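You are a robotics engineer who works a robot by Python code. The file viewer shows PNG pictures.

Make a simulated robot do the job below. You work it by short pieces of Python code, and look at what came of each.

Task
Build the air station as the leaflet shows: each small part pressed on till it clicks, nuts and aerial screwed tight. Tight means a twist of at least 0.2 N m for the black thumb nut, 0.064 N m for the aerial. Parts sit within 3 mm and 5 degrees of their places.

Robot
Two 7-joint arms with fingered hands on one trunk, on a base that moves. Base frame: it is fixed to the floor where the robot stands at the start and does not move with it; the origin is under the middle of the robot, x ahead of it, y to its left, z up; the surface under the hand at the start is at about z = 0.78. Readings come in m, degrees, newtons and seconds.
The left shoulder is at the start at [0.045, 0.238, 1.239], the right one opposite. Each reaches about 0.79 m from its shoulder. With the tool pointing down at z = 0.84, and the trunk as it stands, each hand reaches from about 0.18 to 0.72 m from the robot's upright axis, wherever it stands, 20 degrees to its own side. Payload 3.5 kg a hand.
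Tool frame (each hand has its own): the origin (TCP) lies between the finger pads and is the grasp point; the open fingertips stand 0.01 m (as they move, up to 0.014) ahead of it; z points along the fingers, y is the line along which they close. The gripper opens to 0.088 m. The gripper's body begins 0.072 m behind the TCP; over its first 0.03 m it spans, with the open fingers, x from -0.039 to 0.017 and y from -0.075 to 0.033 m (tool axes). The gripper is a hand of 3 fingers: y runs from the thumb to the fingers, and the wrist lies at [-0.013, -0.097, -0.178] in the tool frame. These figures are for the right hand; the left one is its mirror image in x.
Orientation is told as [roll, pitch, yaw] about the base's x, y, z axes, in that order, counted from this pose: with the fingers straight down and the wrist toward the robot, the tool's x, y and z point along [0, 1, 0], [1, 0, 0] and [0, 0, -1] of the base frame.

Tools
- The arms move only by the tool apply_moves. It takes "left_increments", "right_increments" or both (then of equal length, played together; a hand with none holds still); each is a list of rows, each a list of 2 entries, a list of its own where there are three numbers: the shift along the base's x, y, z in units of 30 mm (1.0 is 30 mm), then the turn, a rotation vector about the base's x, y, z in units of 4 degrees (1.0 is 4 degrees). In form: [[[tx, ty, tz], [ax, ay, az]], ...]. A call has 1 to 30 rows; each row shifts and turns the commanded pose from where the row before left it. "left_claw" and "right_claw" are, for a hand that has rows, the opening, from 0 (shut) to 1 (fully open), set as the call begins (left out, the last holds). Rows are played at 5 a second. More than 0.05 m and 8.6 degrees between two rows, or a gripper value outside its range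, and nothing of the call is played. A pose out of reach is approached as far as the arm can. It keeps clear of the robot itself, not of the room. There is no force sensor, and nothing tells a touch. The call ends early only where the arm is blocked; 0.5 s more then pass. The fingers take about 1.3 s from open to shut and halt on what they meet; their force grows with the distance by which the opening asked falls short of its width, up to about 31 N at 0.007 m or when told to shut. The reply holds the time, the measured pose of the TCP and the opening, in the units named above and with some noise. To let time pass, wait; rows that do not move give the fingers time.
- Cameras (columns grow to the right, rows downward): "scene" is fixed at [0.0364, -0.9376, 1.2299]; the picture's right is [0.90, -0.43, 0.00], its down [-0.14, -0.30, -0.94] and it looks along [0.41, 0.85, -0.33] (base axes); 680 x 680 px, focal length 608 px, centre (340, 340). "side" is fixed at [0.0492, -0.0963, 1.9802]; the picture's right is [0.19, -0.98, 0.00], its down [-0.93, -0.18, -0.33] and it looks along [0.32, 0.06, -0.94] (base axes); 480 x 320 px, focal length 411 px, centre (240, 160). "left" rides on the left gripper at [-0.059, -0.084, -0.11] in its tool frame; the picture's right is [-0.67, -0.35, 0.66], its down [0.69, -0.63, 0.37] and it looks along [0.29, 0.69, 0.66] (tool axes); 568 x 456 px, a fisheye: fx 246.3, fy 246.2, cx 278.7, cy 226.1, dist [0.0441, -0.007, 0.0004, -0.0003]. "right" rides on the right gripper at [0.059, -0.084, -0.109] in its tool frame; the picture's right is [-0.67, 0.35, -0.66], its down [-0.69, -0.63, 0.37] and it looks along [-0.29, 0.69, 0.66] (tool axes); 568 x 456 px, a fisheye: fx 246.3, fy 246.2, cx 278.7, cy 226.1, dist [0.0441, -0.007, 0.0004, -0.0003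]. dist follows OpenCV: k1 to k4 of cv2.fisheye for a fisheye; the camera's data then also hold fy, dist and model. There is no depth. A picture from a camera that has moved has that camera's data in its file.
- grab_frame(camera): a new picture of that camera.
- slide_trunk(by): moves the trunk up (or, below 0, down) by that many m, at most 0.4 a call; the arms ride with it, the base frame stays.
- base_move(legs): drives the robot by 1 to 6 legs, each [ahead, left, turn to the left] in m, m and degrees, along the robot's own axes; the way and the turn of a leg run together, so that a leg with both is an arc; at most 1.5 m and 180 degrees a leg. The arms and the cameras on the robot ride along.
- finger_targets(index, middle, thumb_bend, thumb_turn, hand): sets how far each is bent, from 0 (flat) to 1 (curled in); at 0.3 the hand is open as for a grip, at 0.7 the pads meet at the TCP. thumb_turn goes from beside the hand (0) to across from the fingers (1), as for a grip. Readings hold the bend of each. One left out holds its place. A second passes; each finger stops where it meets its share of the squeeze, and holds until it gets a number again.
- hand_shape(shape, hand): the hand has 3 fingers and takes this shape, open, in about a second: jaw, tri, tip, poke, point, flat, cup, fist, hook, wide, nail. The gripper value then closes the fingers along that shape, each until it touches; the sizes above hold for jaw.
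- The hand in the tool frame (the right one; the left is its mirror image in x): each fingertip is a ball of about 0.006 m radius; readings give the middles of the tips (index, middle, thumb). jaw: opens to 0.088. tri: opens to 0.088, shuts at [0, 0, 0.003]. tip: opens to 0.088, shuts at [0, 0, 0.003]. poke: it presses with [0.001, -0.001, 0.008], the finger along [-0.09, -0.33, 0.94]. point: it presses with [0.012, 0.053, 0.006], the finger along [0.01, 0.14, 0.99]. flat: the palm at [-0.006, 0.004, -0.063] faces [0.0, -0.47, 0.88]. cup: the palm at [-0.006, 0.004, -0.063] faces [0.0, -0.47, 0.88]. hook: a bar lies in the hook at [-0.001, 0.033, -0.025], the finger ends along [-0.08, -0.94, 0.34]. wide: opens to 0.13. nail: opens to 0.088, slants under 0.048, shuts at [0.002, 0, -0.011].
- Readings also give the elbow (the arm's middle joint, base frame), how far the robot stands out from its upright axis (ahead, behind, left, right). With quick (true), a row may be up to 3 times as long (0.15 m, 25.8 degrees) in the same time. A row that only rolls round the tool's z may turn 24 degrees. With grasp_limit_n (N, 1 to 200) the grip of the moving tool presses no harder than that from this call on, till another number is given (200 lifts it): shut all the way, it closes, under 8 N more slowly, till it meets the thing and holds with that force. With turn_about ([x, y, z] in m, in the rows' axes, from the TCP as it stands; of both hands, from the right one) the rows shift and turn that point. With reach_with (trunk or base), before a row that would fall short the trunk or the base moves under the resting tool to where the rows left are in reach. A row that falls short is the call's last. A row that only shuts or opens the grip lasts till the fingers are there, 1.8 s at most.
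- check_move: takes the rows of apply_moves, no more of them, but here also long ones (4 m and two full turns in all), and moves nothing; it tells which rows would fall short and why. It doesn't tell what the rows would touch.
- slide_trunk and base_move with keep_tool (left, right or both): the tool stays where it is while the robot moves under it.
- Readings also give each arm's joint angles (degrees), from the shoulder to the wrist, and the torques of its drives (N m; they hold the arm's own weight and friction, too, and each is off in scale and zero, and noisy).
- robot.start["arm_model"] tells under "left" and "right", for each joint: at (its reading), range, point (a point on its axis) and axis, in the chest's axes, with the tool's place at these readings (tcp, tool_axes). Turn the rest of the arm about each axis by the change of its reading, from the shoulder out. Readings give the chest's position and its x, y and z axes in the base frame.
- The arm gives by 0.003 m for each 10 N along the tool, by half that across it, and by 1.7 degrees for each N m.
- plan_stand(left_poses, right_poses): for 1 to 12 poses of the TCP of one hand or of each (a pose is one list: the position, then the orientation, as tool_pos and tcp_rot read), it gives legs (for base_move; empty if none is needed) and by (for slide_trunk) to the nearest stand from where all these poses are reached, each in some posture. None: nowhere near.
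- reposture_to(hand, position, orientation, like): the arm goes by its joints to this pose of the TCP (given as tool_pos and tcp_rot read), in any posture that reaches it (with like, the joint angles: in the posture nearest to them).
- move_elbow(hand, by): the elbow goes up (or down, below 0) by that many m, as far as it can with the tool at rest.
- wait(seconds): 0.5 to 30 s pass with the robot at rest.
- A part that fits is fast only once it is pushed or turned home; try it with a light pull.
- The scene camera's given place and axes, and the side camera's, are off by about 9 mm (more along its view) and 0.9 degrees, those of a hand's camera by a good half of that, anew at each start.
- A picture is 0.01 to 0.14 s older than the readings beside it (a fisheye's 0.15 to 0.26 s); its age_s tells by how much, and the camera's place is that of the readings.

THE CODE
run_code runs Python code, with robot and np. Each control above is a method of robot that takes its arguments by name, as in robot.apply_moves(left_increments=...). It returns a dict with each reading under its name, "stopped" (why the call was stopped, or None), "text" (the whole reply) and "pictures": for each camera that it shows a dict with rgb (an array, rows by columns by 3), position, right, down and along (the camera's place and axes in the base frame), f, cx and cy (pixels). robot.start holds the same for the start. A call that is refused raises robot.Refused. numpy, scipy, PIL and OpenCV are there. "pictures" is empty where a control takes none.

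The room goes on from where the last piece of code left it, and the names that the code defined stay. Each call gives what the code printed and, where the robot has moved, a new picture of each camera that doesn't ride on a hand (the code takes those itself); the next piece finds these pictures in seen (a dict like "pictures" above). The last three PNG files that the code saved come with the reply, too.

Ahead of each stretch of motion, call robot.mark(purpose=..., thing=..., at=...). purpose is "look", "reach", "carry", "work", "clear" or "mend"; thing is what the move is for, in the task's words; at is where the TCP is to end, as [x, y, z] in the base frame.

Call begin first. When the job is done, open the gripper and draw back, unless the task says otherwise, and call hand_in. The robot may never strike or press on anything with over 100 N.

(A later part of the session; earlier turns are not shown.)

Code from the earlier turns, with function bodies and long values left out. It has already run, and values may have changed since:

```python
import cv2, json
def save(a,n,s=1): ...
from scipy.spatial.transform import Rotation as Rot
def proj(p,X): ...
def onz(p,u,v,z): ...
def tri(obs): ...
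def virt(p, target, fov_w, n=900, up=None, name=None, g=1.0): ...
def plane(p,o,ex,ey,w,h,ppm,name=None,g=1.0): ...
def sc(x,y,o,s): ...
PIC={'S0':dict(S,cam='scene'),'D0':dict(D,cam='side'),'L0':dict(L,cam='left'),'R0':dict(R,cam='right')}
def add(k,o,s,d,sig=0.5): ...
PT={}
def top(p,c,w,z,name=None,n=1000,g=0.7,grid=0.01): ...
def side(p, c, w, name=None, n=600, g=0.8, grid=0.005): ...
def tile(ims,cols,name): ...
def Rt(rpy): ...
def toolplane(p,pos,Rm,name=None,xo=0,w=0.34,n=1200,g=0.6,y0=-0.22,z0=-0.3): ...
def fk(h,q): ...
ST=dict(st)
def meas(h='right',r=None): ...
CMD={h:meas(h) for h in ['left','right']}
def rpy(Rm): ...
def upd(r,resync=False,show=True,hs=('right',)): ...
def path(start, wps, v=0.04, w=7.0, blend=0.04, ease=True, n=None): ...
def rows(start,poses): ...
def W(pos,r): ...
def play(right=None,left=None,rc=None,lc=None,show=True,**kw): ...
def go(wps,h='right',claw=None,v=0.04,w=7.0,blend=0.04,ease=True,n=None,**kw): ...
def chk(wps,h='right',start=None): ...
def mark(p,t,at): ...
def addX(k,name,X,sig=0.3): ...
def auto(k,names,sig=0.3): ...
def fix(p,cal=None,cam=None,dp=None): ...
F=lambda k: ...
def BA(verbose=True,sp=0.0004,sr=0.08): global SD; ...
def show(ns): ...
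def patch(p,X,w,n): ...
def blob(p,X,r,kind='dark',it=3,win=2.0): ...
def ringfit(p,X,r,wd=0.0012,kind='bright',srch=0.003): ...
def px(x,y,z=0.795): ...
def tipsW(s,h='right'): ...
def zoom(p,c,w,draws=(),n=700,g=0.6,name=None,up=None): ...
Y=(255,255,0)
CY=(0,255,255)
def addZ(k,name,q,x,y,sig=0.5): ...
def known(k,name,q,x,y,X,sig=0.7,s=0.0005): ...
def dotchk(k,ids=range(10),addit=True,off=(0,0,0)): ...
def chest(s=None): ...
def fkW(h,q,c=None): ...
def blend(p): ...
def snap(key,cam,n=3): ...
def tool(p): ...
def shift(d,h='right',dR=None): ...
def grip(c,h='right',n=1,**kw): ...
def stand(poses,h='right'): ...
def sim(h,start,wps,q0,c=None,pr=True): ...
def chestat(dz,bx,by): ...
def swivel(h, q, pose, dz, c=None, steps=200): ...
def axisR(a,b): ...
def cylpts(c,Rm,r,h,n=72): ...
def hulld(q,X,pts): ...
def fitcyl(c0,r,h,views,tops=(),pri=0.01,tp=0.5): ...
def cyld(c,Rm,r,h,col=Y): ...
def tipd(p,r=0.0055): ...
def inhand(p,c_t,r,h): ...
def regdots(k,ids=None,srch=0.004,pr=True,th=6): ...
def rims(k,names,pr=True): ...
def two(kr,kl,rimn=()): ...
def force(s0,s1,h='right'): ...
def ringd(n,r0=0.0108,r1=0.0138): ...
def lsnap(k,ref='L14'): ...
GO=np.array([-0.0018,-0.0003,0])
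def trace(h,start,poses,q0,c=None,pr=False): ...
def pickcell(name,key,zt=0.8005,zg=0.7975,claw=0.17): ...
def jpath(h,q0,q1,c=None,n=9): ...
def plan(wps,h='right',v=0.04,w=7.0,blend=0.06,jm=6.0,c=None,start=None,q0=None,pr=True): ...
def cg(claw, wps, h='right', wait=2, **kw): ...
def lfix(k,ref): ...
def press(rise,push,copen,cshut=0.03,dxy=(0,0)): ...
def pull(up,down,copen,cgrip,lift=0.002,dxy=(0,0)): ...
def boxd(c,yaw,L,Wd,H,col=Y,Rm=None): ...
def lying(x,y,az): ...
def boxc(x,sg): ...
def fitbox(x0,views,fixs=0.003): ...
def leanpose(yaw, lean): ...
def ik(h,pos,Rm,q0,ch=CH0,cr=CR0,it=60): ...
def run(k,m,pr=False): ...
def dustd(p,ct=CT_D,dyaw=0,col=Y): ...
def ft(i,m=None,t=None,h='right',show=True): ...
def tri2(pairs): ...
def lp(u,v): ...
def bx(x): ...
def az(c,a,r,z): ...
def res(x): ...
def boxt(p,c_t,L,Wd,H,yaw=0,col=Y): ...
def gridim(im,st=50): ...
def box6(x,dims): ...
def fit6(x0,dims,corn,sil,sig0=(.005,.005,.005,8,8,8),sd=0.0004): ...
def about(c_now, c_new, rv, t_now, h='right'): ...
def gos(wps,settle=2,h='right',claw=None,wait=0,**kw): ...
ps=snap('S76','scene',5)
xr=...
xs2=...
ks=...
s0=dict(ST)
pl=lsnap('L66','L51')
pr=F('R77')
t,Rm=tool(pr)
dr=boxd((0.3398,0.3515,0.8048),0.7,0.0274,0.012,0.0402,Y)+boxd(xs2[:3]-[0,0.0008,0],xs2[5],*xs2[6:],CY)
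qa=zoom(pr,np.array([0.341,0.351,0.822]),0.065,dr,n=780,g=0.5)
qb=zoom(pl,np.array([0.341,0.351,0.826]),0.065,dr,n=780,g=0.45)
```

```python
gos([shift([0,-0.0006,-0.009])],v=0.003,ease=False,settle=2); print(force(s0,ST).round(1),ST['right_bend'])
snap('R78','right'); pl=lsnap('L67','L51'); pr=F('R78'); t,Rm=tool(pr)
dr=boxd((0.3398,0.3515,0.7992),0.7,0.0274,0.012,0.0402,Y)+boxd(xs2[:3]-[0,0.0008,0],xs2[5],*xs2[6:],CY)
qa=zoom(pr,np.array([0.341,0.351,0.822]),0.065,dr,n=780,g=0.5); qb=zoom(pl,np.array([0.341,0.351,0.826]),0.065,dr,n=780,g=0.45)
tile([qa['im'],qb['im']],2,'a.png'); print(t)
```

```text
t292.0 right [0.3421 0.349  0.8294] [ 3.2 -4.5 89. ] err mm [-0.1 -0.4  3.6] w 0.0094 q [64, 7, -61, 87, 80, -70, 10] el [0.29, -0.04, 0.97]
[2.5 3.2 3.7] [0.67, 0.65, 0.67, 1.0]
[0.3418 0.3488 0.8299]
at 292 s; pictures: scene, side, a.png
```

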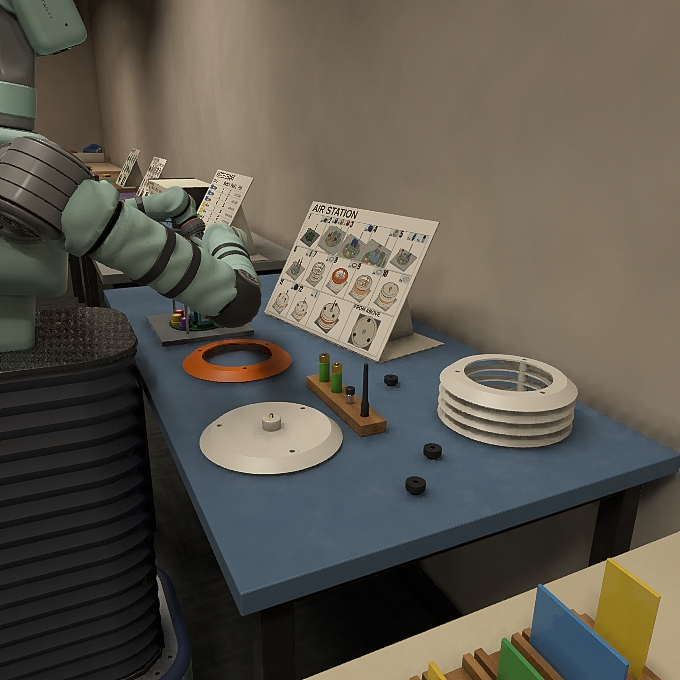

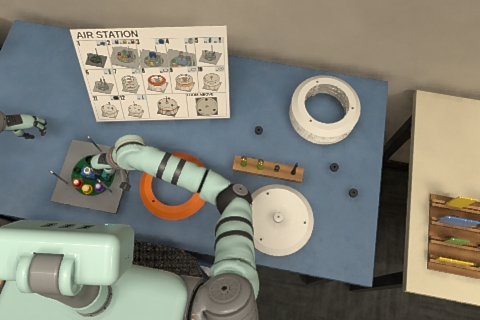

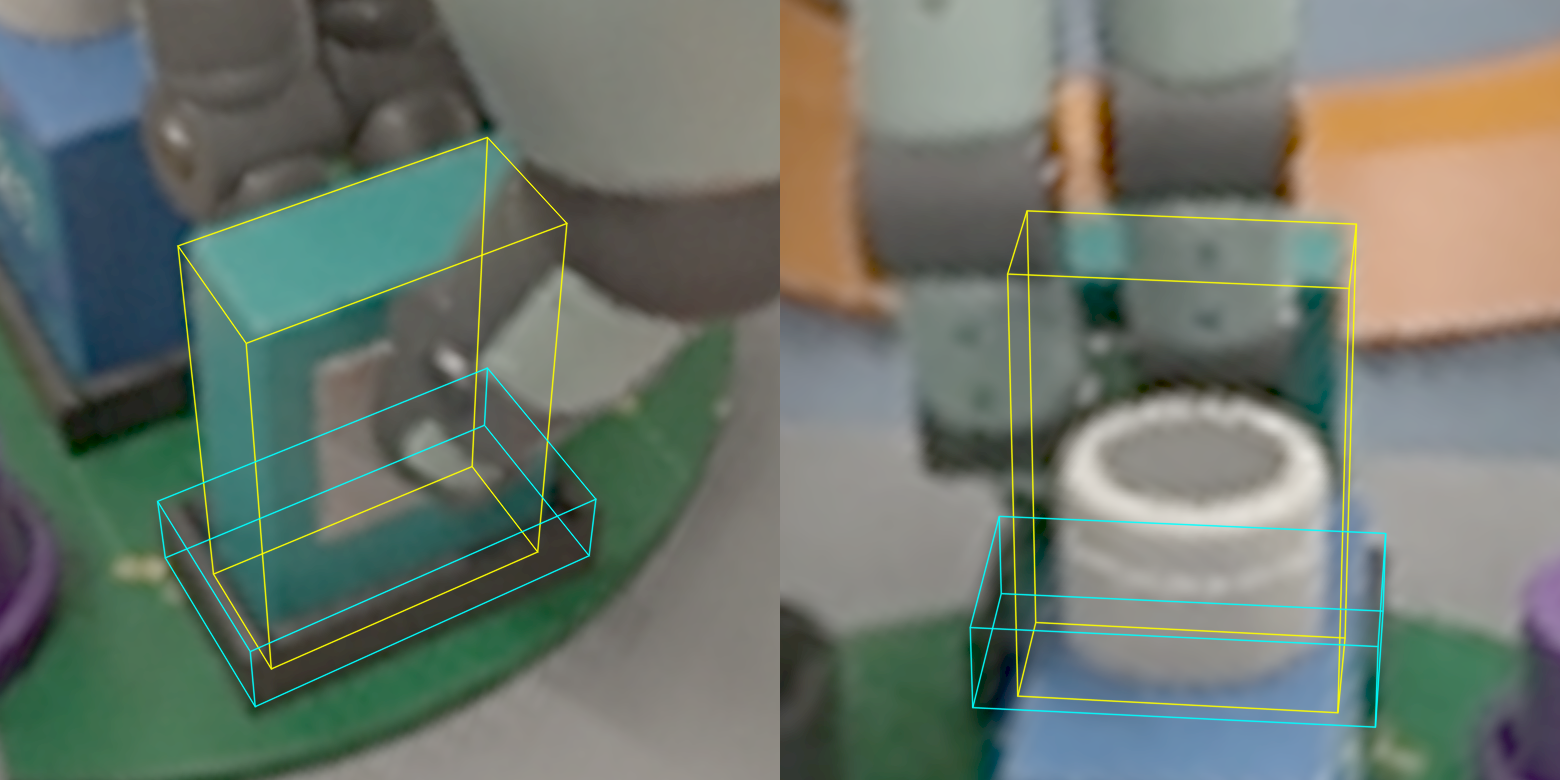

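```python
gos([shift([-0.0003,0.0003,-0.0045])],v=0.002,ease=False,settle=2); print(force(s0,ST).round(1),ST['right_bend'])
snap('R79','right'); pl=lsnap('L68','L51'); pr=F('R79'); t,Rm=tool(pr)
qa=zoom(pr,np.array([0.341,0.351,0.822]),0.065,dr,n=780,g=0.5); qb=zoom(pl,np.array([0.341,0.351,0.826]),0.065,dr,n=780,g=0.45)
tile([qa['im'],qb['im']],2,'a.png'); print(t)
```

```text
t293.2 right [0.3417 0.3498 0.8288] [ 3.2 -4.7 89.1] err mm [-0.2  0.1  7.5] w 0.01 q [63, 7, -61, 86, 80, -69, 9] el [0.29, -0.04, 0.97]
[ 2.   2.2 10.2] [0.67, 0.66, 0.67, 1.0]
[0.341  0.3494 0.8298]
at 293 s; pictures: scene, side, a.png
```

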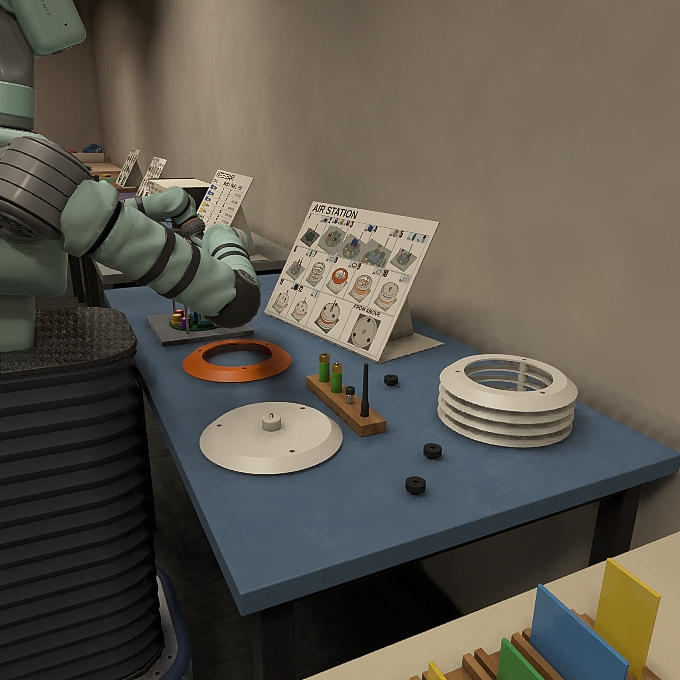

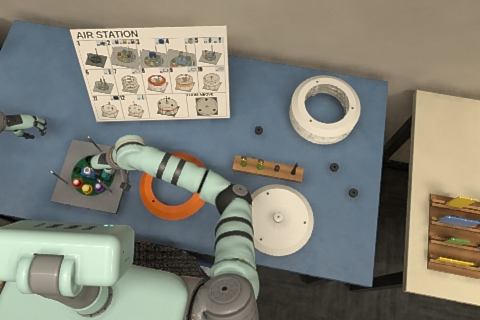

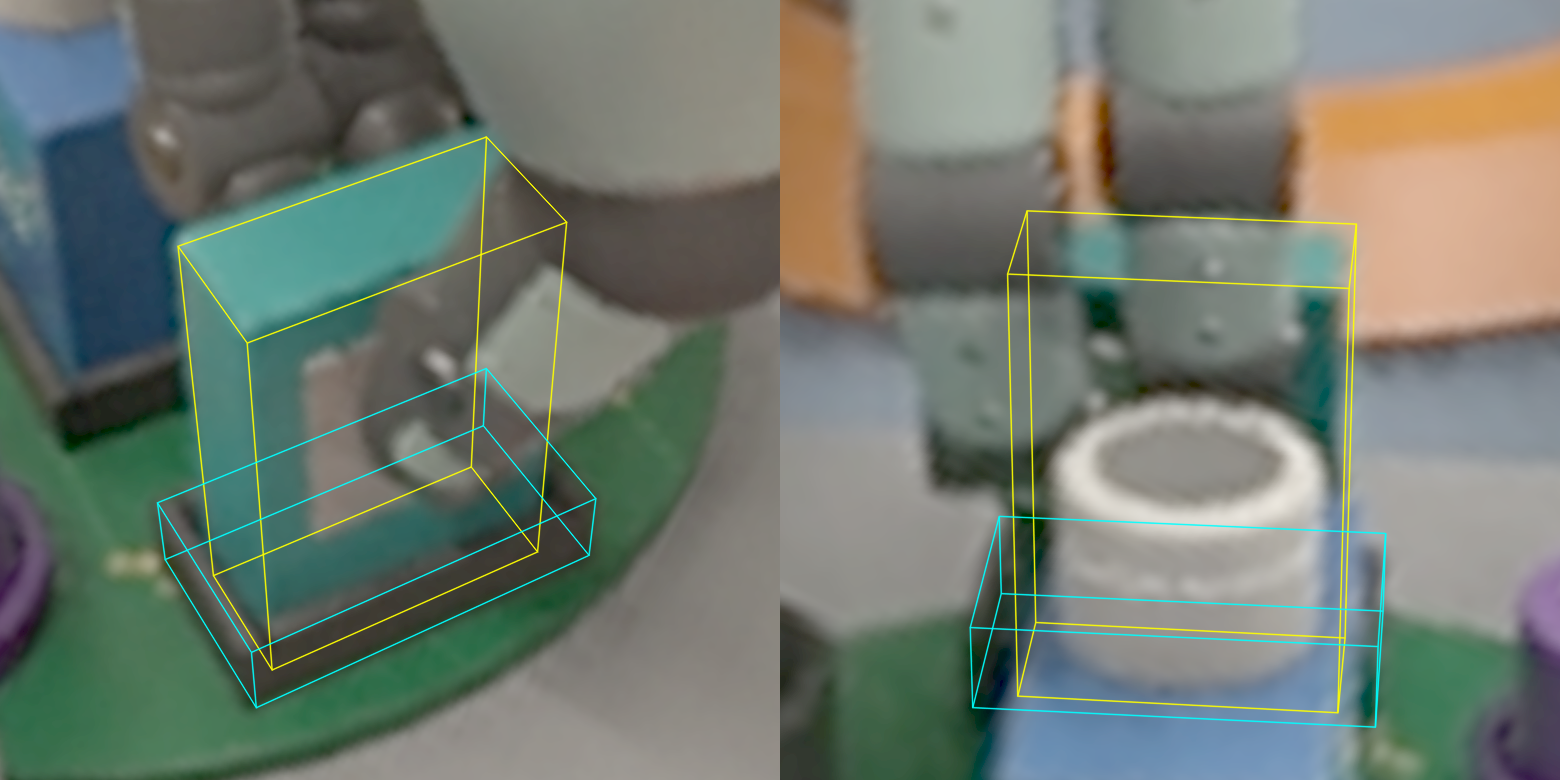

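```python
gos([shift([0,0,0.0068]),shift([0,0,0.0095])],v=0.003,blend=0.0005,ease=False,settle=3); print(force(s0,ST).round(1),ST['right_bend'])
snap('R80','right'); pl=lsnap('L69','L51'); pr=F('R80'); t,Rm=tool(pr)
qa=zoom(pr,np.array([0.341,0.351,0.822]),0.065,dr,n=780,g=0.5); qb=zoom(pl,np.array([0.341,0.351,0.826]),0.065,dr,n=780,g=0.45)
tile([qa['im'],qb['im']],2,'a.png'); print(t)
```

```text
t294.7 right [0.3411 0.3505 0.83  ] [ 3.3 -4.3 89. ] err mm [-0.8  0.8 -0.8] w 0.0097 q [64, 7, -61, 87, 80, -70, 10] el [0.29, -0.04, 0.97]
[-1.4  0.5 -4.2] [0.67, 0.66, 0.67, 1.0]
[0.3411 0.3502 0.8306]
at 295 s; pictures: scene, side, a.png
```

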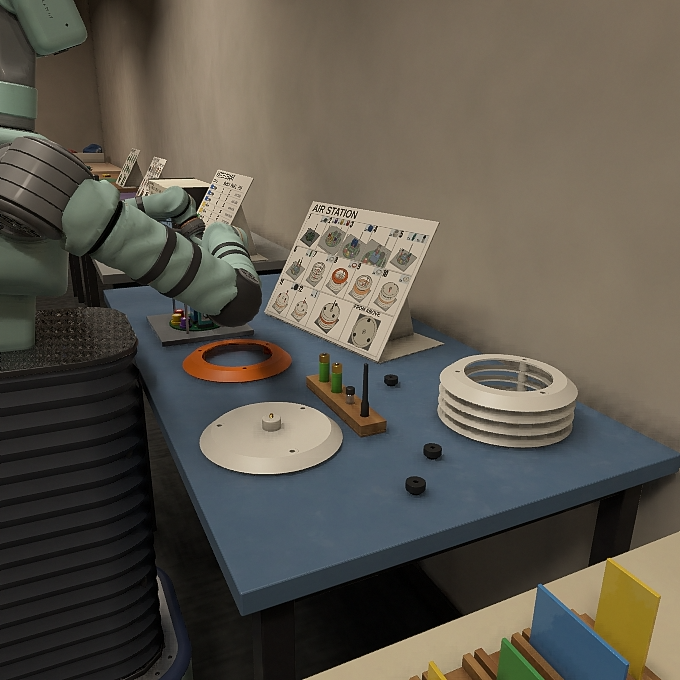

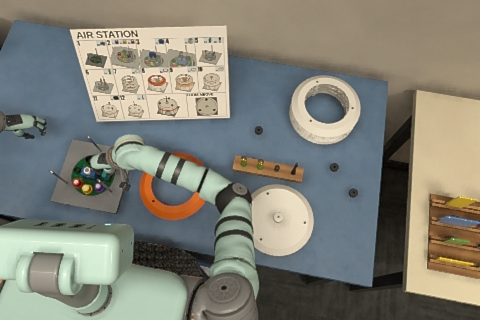

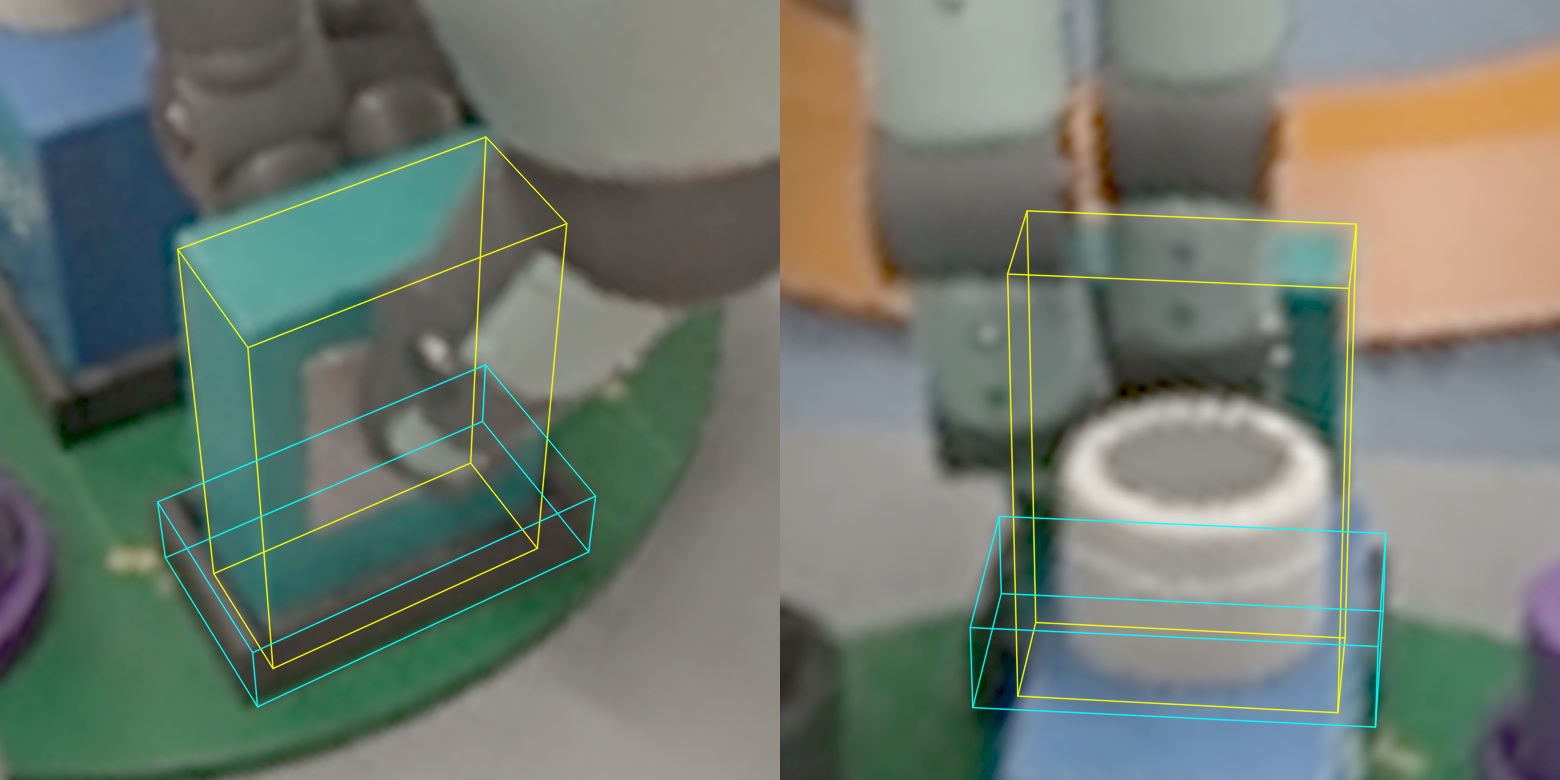

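```python
ims=[]
for k in ['L66','L67','L68','L69']:
    im=zoom(F(k),np.array([0.329,0.351,0.832]),0.04,n=400,g=0.45)['im']
    for y in range(0,400,20): cv2.line(im,(0,y),(8,y),(255,255,0),1)
    ims.append(im)
tile(ims,4,'a.png')
for k,im in zip(['L66','L67','L68','L69'],ims):
    a=im.astype(float); col=(a[:,185:215,1]-a[:,185:215,0]).mean(1); 
    e=np.where((col[:-1]<10)&(col[1:]>=10))[0]; lum=a[:,60:100].mean((1,2)); g_=np.diff(lum); 
    gr=a[:,190:215,1].mean(1); j=np.argmin(np.diff(gr)[100:220])+100
    print(k,'top edge',e[:2],'front edge',j,'cap edge',np.argmax(g_[230:330])+230)
```

```text
L66 top edge [65] front edge 115 cap edge 256
L67 top edge [111] front edge 160 cap edge 252
L68 top edge [118] front edge 165 cap edge 254
L69 top edge [116] front edge 163 cap edge 254
at 295 s; pictures: a.png
```

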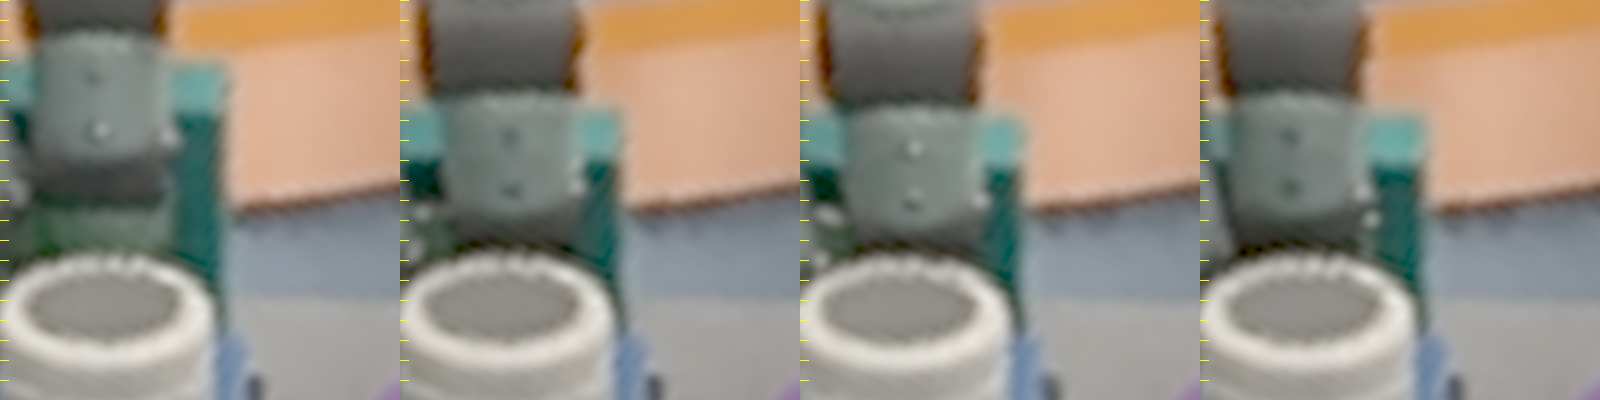

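```python
mark('clear','radio module',(0.341,0.35,0.94))
cg(0.18,[shift([0,0,0.028])],wait=2,v=0.012,ease=False,show=False)
snap('R81','right'); lsnap('L70','L51')
show(['bat1','bat2','probe','aerial']) if all(n in PT for n in ['bat1','bat2','probe','aerial']) else print(list(PT))
mark('reach','probe',(0.452,-0.138,0.822))
Rq=Rt([0,0,15])
P=plan([W((0.341,0.349,0.95),[0,0,88]),W((0.44,0.10,0.96),[0,0,45]),W((0.452,-0.136,0.915),Rq)],v=0.04,blend=0.05)
tile([zoom(F('R81'),np.array([0.341,0.365,0.822]),0.1,dr,n=780,g=0.5)['im'],zoom(F('L70'),np.array([0.341,0.365,0.826]),0.1,dr,n=780,g=0.45)['im']],2,'a.png')
```

```text
['aer', 'bat1', 'bat2', 'cap', 'dust', 'nut1', 'nut2', 'nut3', 'oh1', 'oh2', 'oh3', 'pl0', 'pl1', 'pl2', 'probe', 'pur', 'red', 'rh1', 'rh2', 'rh3', 'rodA', 'rodB', 'rodB0', 'rodC', 'rodC0', 'stud', 'wh1', 'wh2', 'wh3', 'yel', 'd0', 'd1', 'd2', 'd3', 'd4', 'd5', 'd6', 'd7', 'd8', 'd9', 'pl3', 'rodA0', 's_b1', 's_b2', 's_probe', 's_pur', 's_red', 's_yel', 'tip_R2_0', 'tip_R2_1', 'tip_R0_0', 'tip_R0_1', 'tip_S2_0', 'tip_S2_1', 'tip_S2_2', 'tip_S0_0', 'tip_S0_1', 'tip_S0_2', 'tip_L2_0', 'tip_L2_1', 'tip_L0_0', 'tip_L0_1', 'pur_old', 'yel_old', 'd10', 'd11', 'd12', 'd13', 'd14', 'd15', 'red_old', 's_dust', 's_radio', 'c_red', 'c_yel', 'c_pur', 'cap_old']
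rows 19 q2 max 81 q range [37, 8, -60, 90, 79, -88, 14] [78, 81, -32, 125, 90, -68, 59] end [37, 81, -32, 122, 79, -68, 57] ikerr 0.0000 elbow z min 0.99 end el [ 0.14 -0.36  1.1 ]
at 297 s; pictures: scene, side, a.png
```

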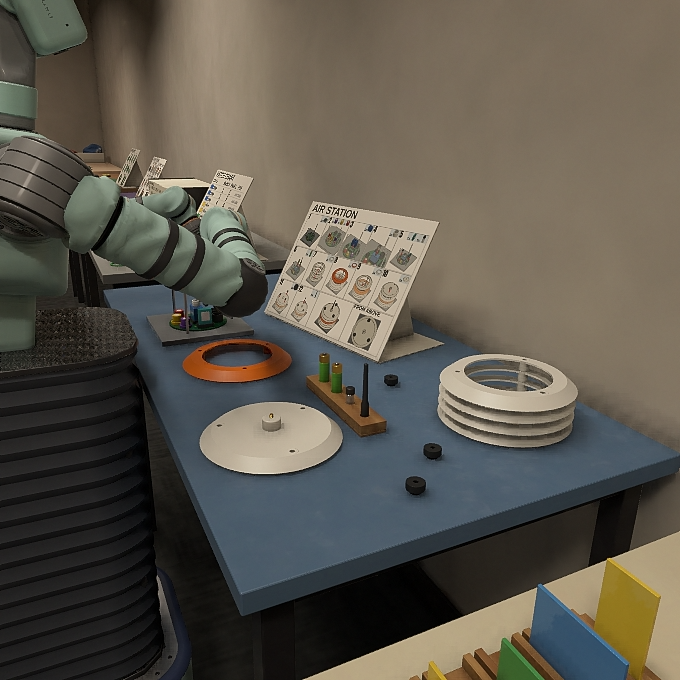

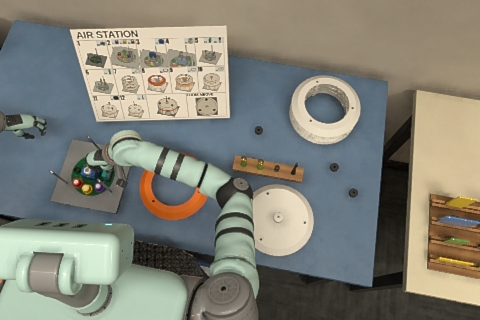

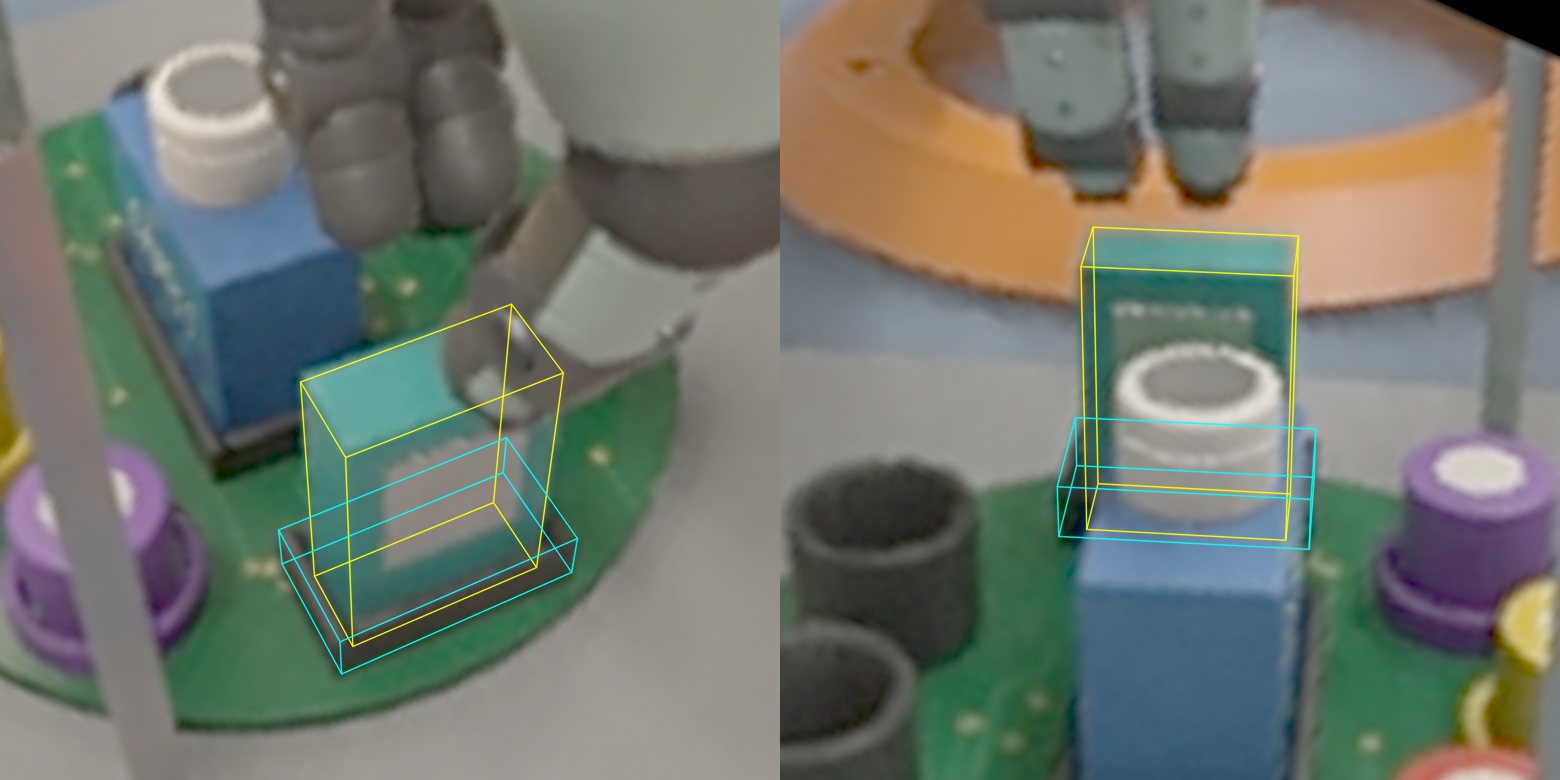

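```python
print({n:PT[n].round(4) for n in ['bat1','bat2','probe','aer','s_probe','s_b1','s_b2']})
pc=PT['probe'][:2]
tg=np.array([*pc,0.90])-Rq@np.array([GO[0],GO[1],0])
P=plan([W((0.341,0.349,0.95),[0,0,88]),W((0.44,0.10,0.96),[0,0,45]),W(tg+[0,0.005,0.03],Rq),W(tg-[0,0,0.04],Rq)],v=0.04,blend=0.03)
play(right=P+[P[-1]],rc=0.27)
p=snap('R82','right'); t,Rm=tool(p); print(t)
d=cyld(np.array([*pc,0.797]),np.eye(3),0.006,0.017)+cyld(np.array([*pc,0.814]),np.eye(3),0.007,0.012)
q82=zoom(p,np.array([*pc,0.82]),0.08,d+tipd(p),n=800,name='a.png'); save(p['rgb'],'b.png')
```

```text
{'bat1': array([ 0.453 , -0.0361,  0.8504]), 'bat2': array([ 0.4531, -0.0864,  0.85  ]), 'probe': array([ 0.4522, -0.1364,  0.8266]), 'aer': array([ 0.4536, -0.1853,  0.8859]), 's_probe': array([0.3395, 0.4477, 0.8074]), 's_b1': array([0.3752, 0.4193, 0.816 ]), 's_b2': array([0.3758, 0.3809, 0.816 ])}
rows 20 q2 max 80 q range [32, 8, -60, 90, 69, -88, 14] [79, 80, -33, 125, 91, -64, 60] end [32, 75, -35, 119, 69, -64, 56] ikerr 0.0000 elbow z min 0.99 end el [ 0.14 -0.36  1.07]
t301.6 right [ 0.4522 -0.1359  0.8598] [ 0.3  0.1 15. ] err mm [ 0.2 -1.3 -0.2] w 0.0251 q [32, 75, -34, 119, 69, -65, 56] el [0.14, -0.36, 1.07]
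[ 0.4519 -0.1352  0.8605]
at 302 s; pictures: scene, side, a.png, b.png
```

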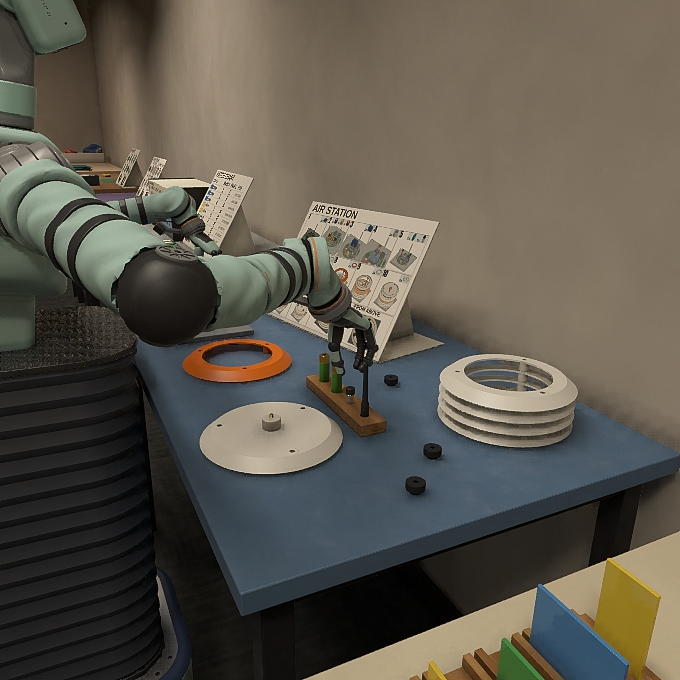

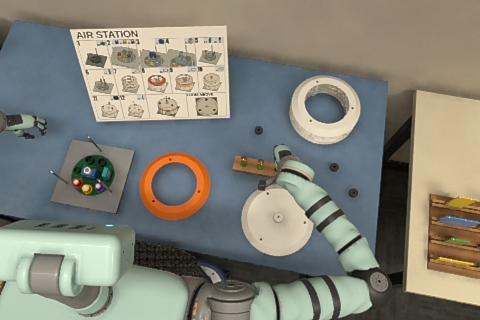

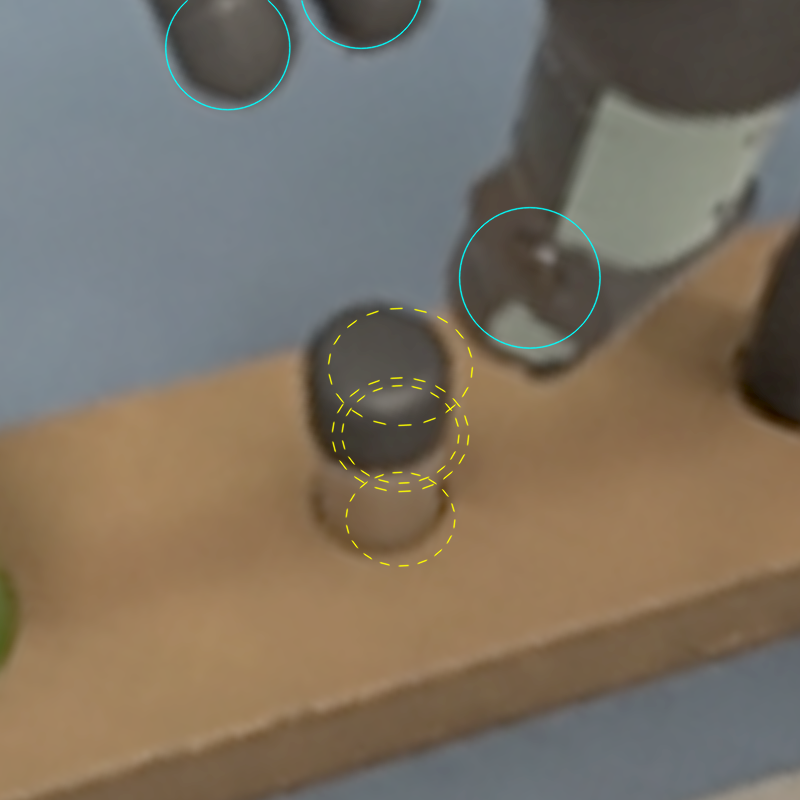

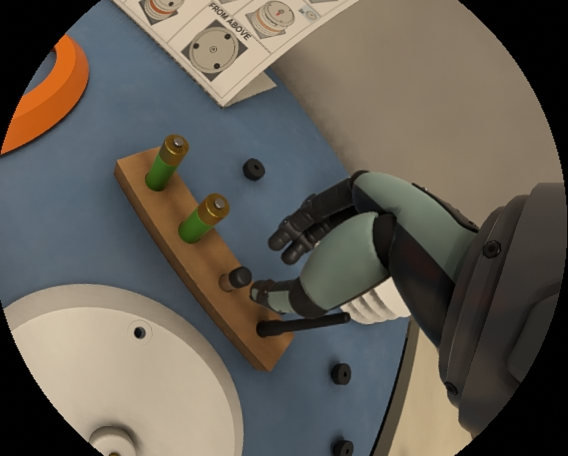

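```python
auto('R82',['nut1','nut2','rh1','rh2','rh3'][:1]); 
for n in ['rh1','rh2','rh3','nut2','stud']: print(n,proj(p,PT[n]).round())
q53=zoom(F('R53'),np.array([*pc,0.812]),0.06,n=500); q41=zoom(F('R41'),np.array([*pc,0.812]),0.06,n=500); q8=zoom(F('R9'),np.array([*pc,0.812]),0.06,n=500)
ks=[(round(float(np.linalg.norm(F(k)['position']-[*pc,0.81])),3),k) for k in PIC if PIC[k].get('cam')=='right' and np.dot(np.array([*pc,0.81])-F(k)['position'],F(k)['along'])>0.4*np.linalg.norm(F(k)['position']-[*pc,0.81])]; ks.sort(); print(ks[:8])
d=cyld(np.array([*pc,0.797]),np.eye(3),0.006,0.017)+cyld(np.array([*pc,0.815]),np.eye(3),0.007,0.0115)
tile([zoom(F(k),np.array([*pc,0.812]),0.06,d,n=380)['im'] for _,k in ks[:8]],4,'a.png')
print(onz(q82,379,497,0.797),onz(q82,378.5,358,0.8255))
```

```text
R82 nut1 [0.2 0.6]
rh1 [140. 334.]
rh2 [200. 504.]
rh3 [ -2. 461.]
nut2 [345. 374.]
stud [116. 463.]
[(0.154, 'R9'), (0.192, 'R82'), (0.302, 'R28g'), (0.304, 'R26'), (0.312, 'R28'), (0.329, 'R53'), (0.364, 'R59'), (0.365, 'R41')]
[ 0.4555 -0.135   0.797 ] [ 0.454  -0.1348  0.8255]
at 302 s; pictures: a.png
```

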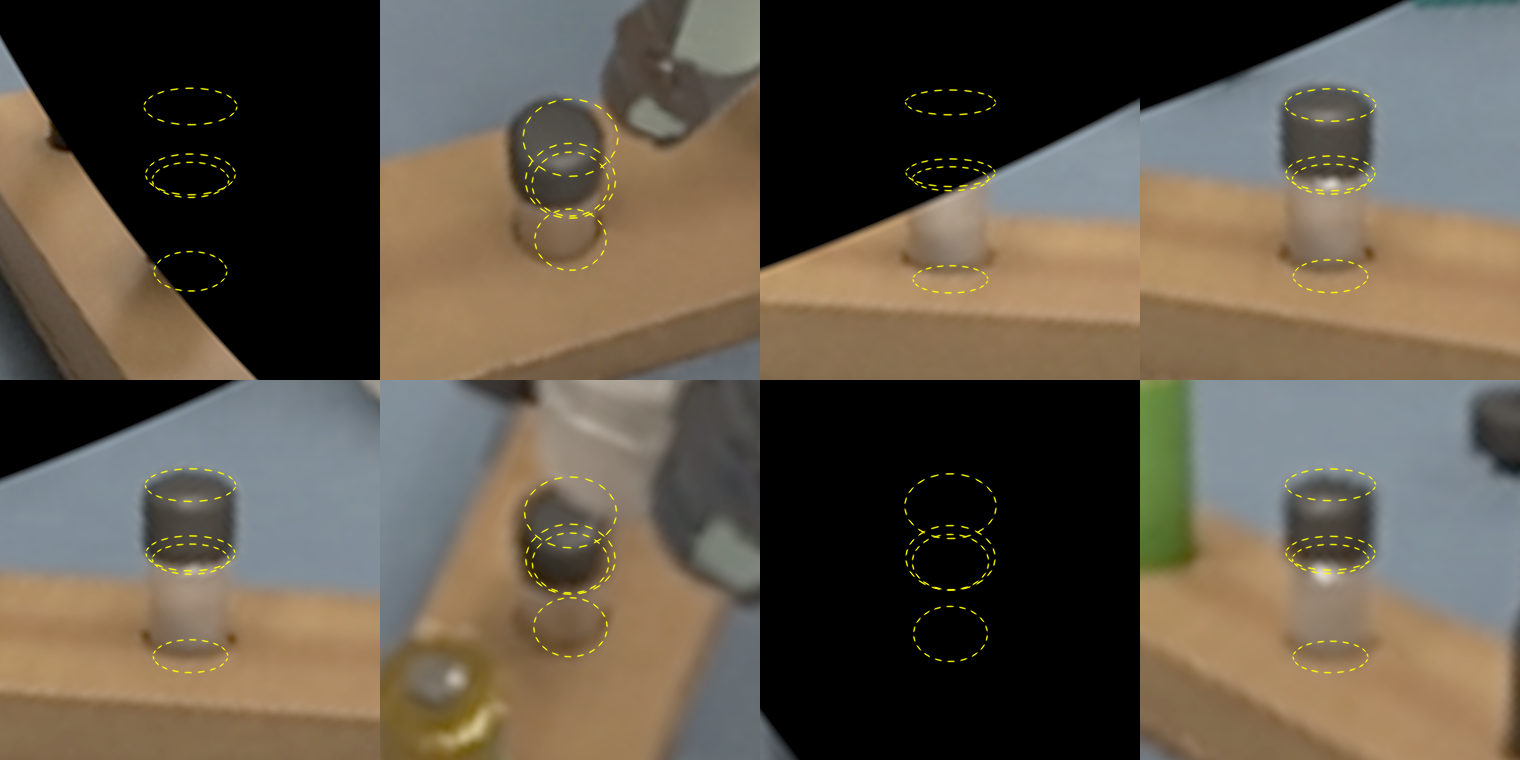

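```python
gos([shift([0.0016,0.0026,-0.015]),shift([0.0016,0.0026,0.8238-t[2]])],claw=0.2,v=0.012,blend=0.005,settle=1)
p=snap('R83','right'); t,Rm=tool(p); print(t)
a=zoom(p,t,0.06,inhand(p,(GO[0],GO[1],0.0083),0.007,0.011)+tipd(p),n=700)['im']; save(a,'a.png')
```

```text
t303.3 right [ 0.453  -0.1315  0.8247] [ 0.3  0.  15.1] err mm [-0.6  0.5  1.4] w 0.0175 q [30, 71, -36, 116, 63, -62, 55] el [0.14, -0.35, 1.04]
[ 0.4531 -0.1318  0.8249]
at 303 s; pictures: scene, side, a.png
```

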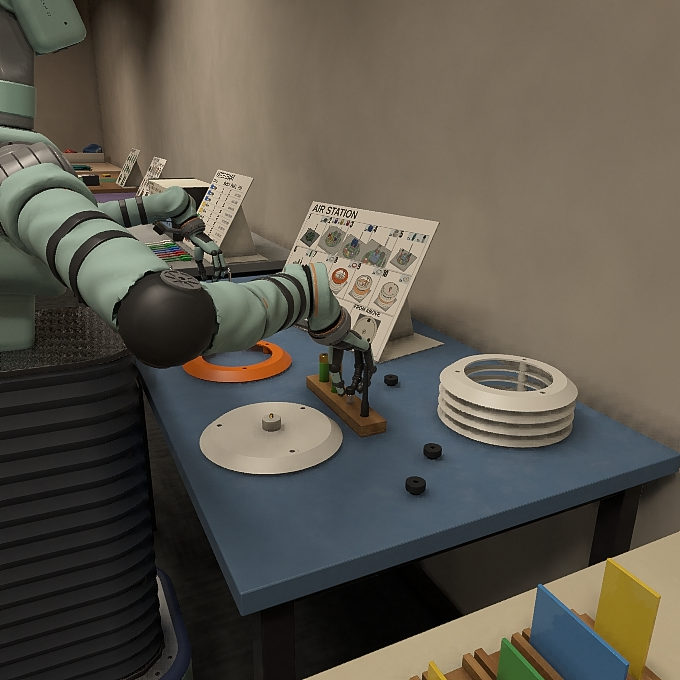

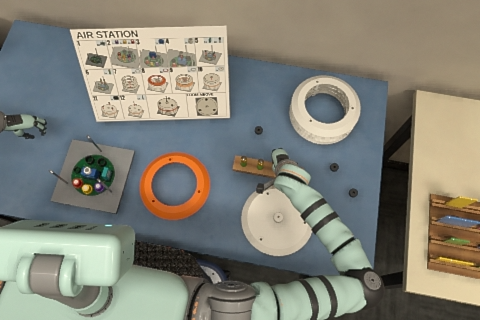

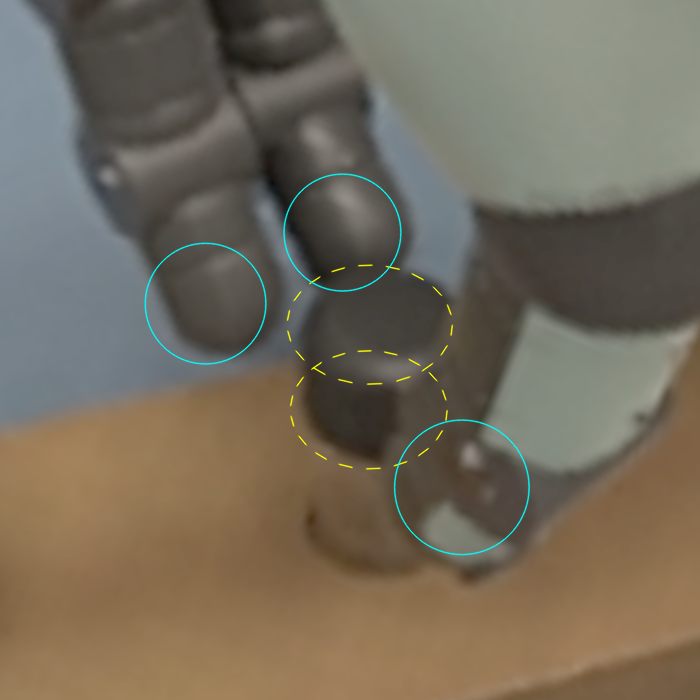

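```python
ft(0.672)
mark('carry','probe',(0.34,0.448,0.835))
gos([shift([0,0,0.03])],v=0.01,settle=1); print(ST['right_bend'],ST['right_fingertips'])
p=snap('R84','right'); t,Rm=tool(p); print(t)
a=zoom(p,t+[0,0,-0.012],0.07,inhand(p,(GO[0],GO[1],0.0083),0.007,0.011)+inhand(p,(GO[0],GO[1],0.037),0.006,0.029),n=700)['im']
ps=snap('S84','scene',5); b=zoom(ps,t+[0,0,-0.015],0.09,n=700)['im']; tile([a,b],2,'a.png')
```

```text
t304.5 bend [0.68, 0.67, 0.68, 1.0] [[0.006, 0.0082, 0.0034], [-0.009, 0.0096, 0.0031], [0.0015, -0.0101, 0.0036]] 0.0042
t306.0 right [ 0.4529 -0.1323  0.8544] [ 0.1  0.1 15. ] err mm [-0.7 -0.3  1.1] w 0.0055 q [32, 74, -35, 119, 68, -65, 56] el [0.14, -0.36, 1.06]
[0.64, 0.66, 0.68, 1.0] [[0.0046, 0.0107, 0.0041], [-0.0099, 0.0107, 0.0032], [0.0002, -0.0101, 0.003]]
[ 0.4527 -0.1324  0.8547]
at 306 s; pictures: scene, side, a.png
```

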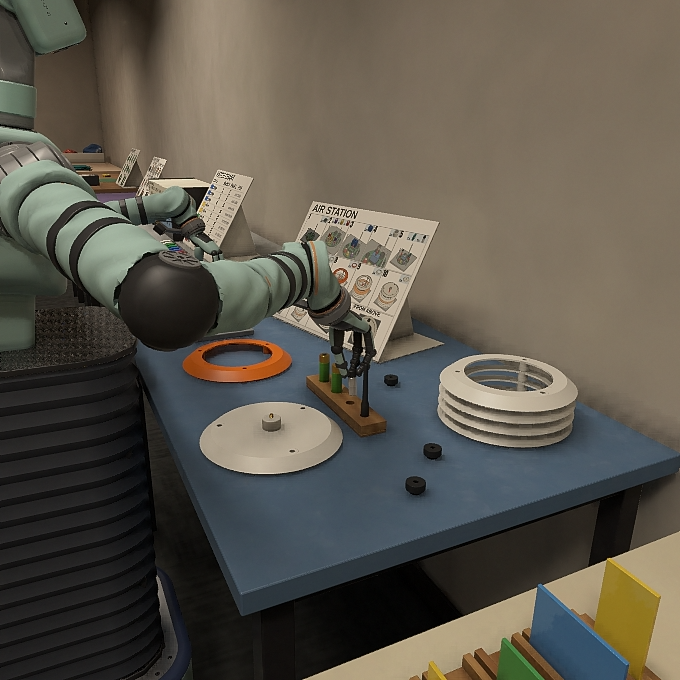

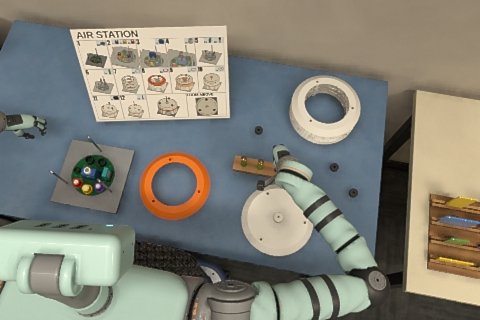

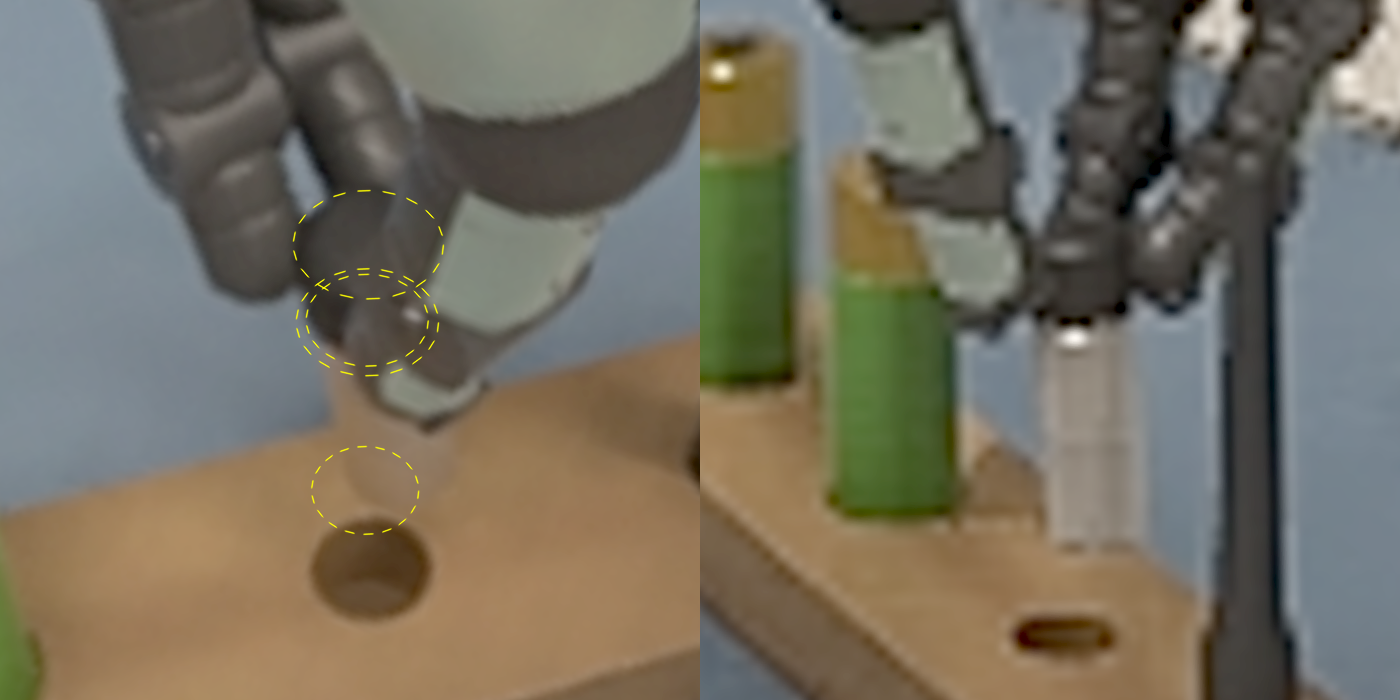

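```python
R32=Rt([0,0,32])
P=plan([W((0.452,-0.125,0.95),Rq),W((0.42,0.15,0.975),[0,0,25]),W((0.338,0.449,0.97),R32)],v=0.04,blend=0.05); play(right=P)
pr,pl=two('R85','L71'); t,Rm=tool(pr); print(t,ST['right_bend'])
zoom(pr,t+[0,0,-0.012],0.07,inhand(pr,(GO[0],GO[1],0.0083),0.007,0.011)+inhand(pr,(GO[0],GO[1],0.037),0.006,0.029),n=700,name='a.png'); tile([pr['rgb'],pl['rgb']],2,'b.png')
```

```text
rows 23 q2 max 79 q range [32, -12, -65, 72, 68, -113, 56] [99, 79, -33, 129, 84, -65, 109] end [99, -12, -65, 72, 76, -101, 101] ikerr 0.0001 elbow z min 1.06 end el [0.29 0.1  1.12]
t311.6 right [0.3388 0.4419 0.9717] [ 0.   0.  32.1] err mm [ 0.8 -7.1  1.7] w 0.0085 q [106, -8, -71, 76, 82, -95, 104] el [0.3, 0.09, 1.15]
R85 8 dots [-0.525  -1.4125]
L71 9 dots [ 0.9222 -0.0556]
[0.3389 0.4431 0.9724] [0.68, 0.69, 0.6, 1.0]
at 312 s; pictures: scene, side, a.png, b.png
```

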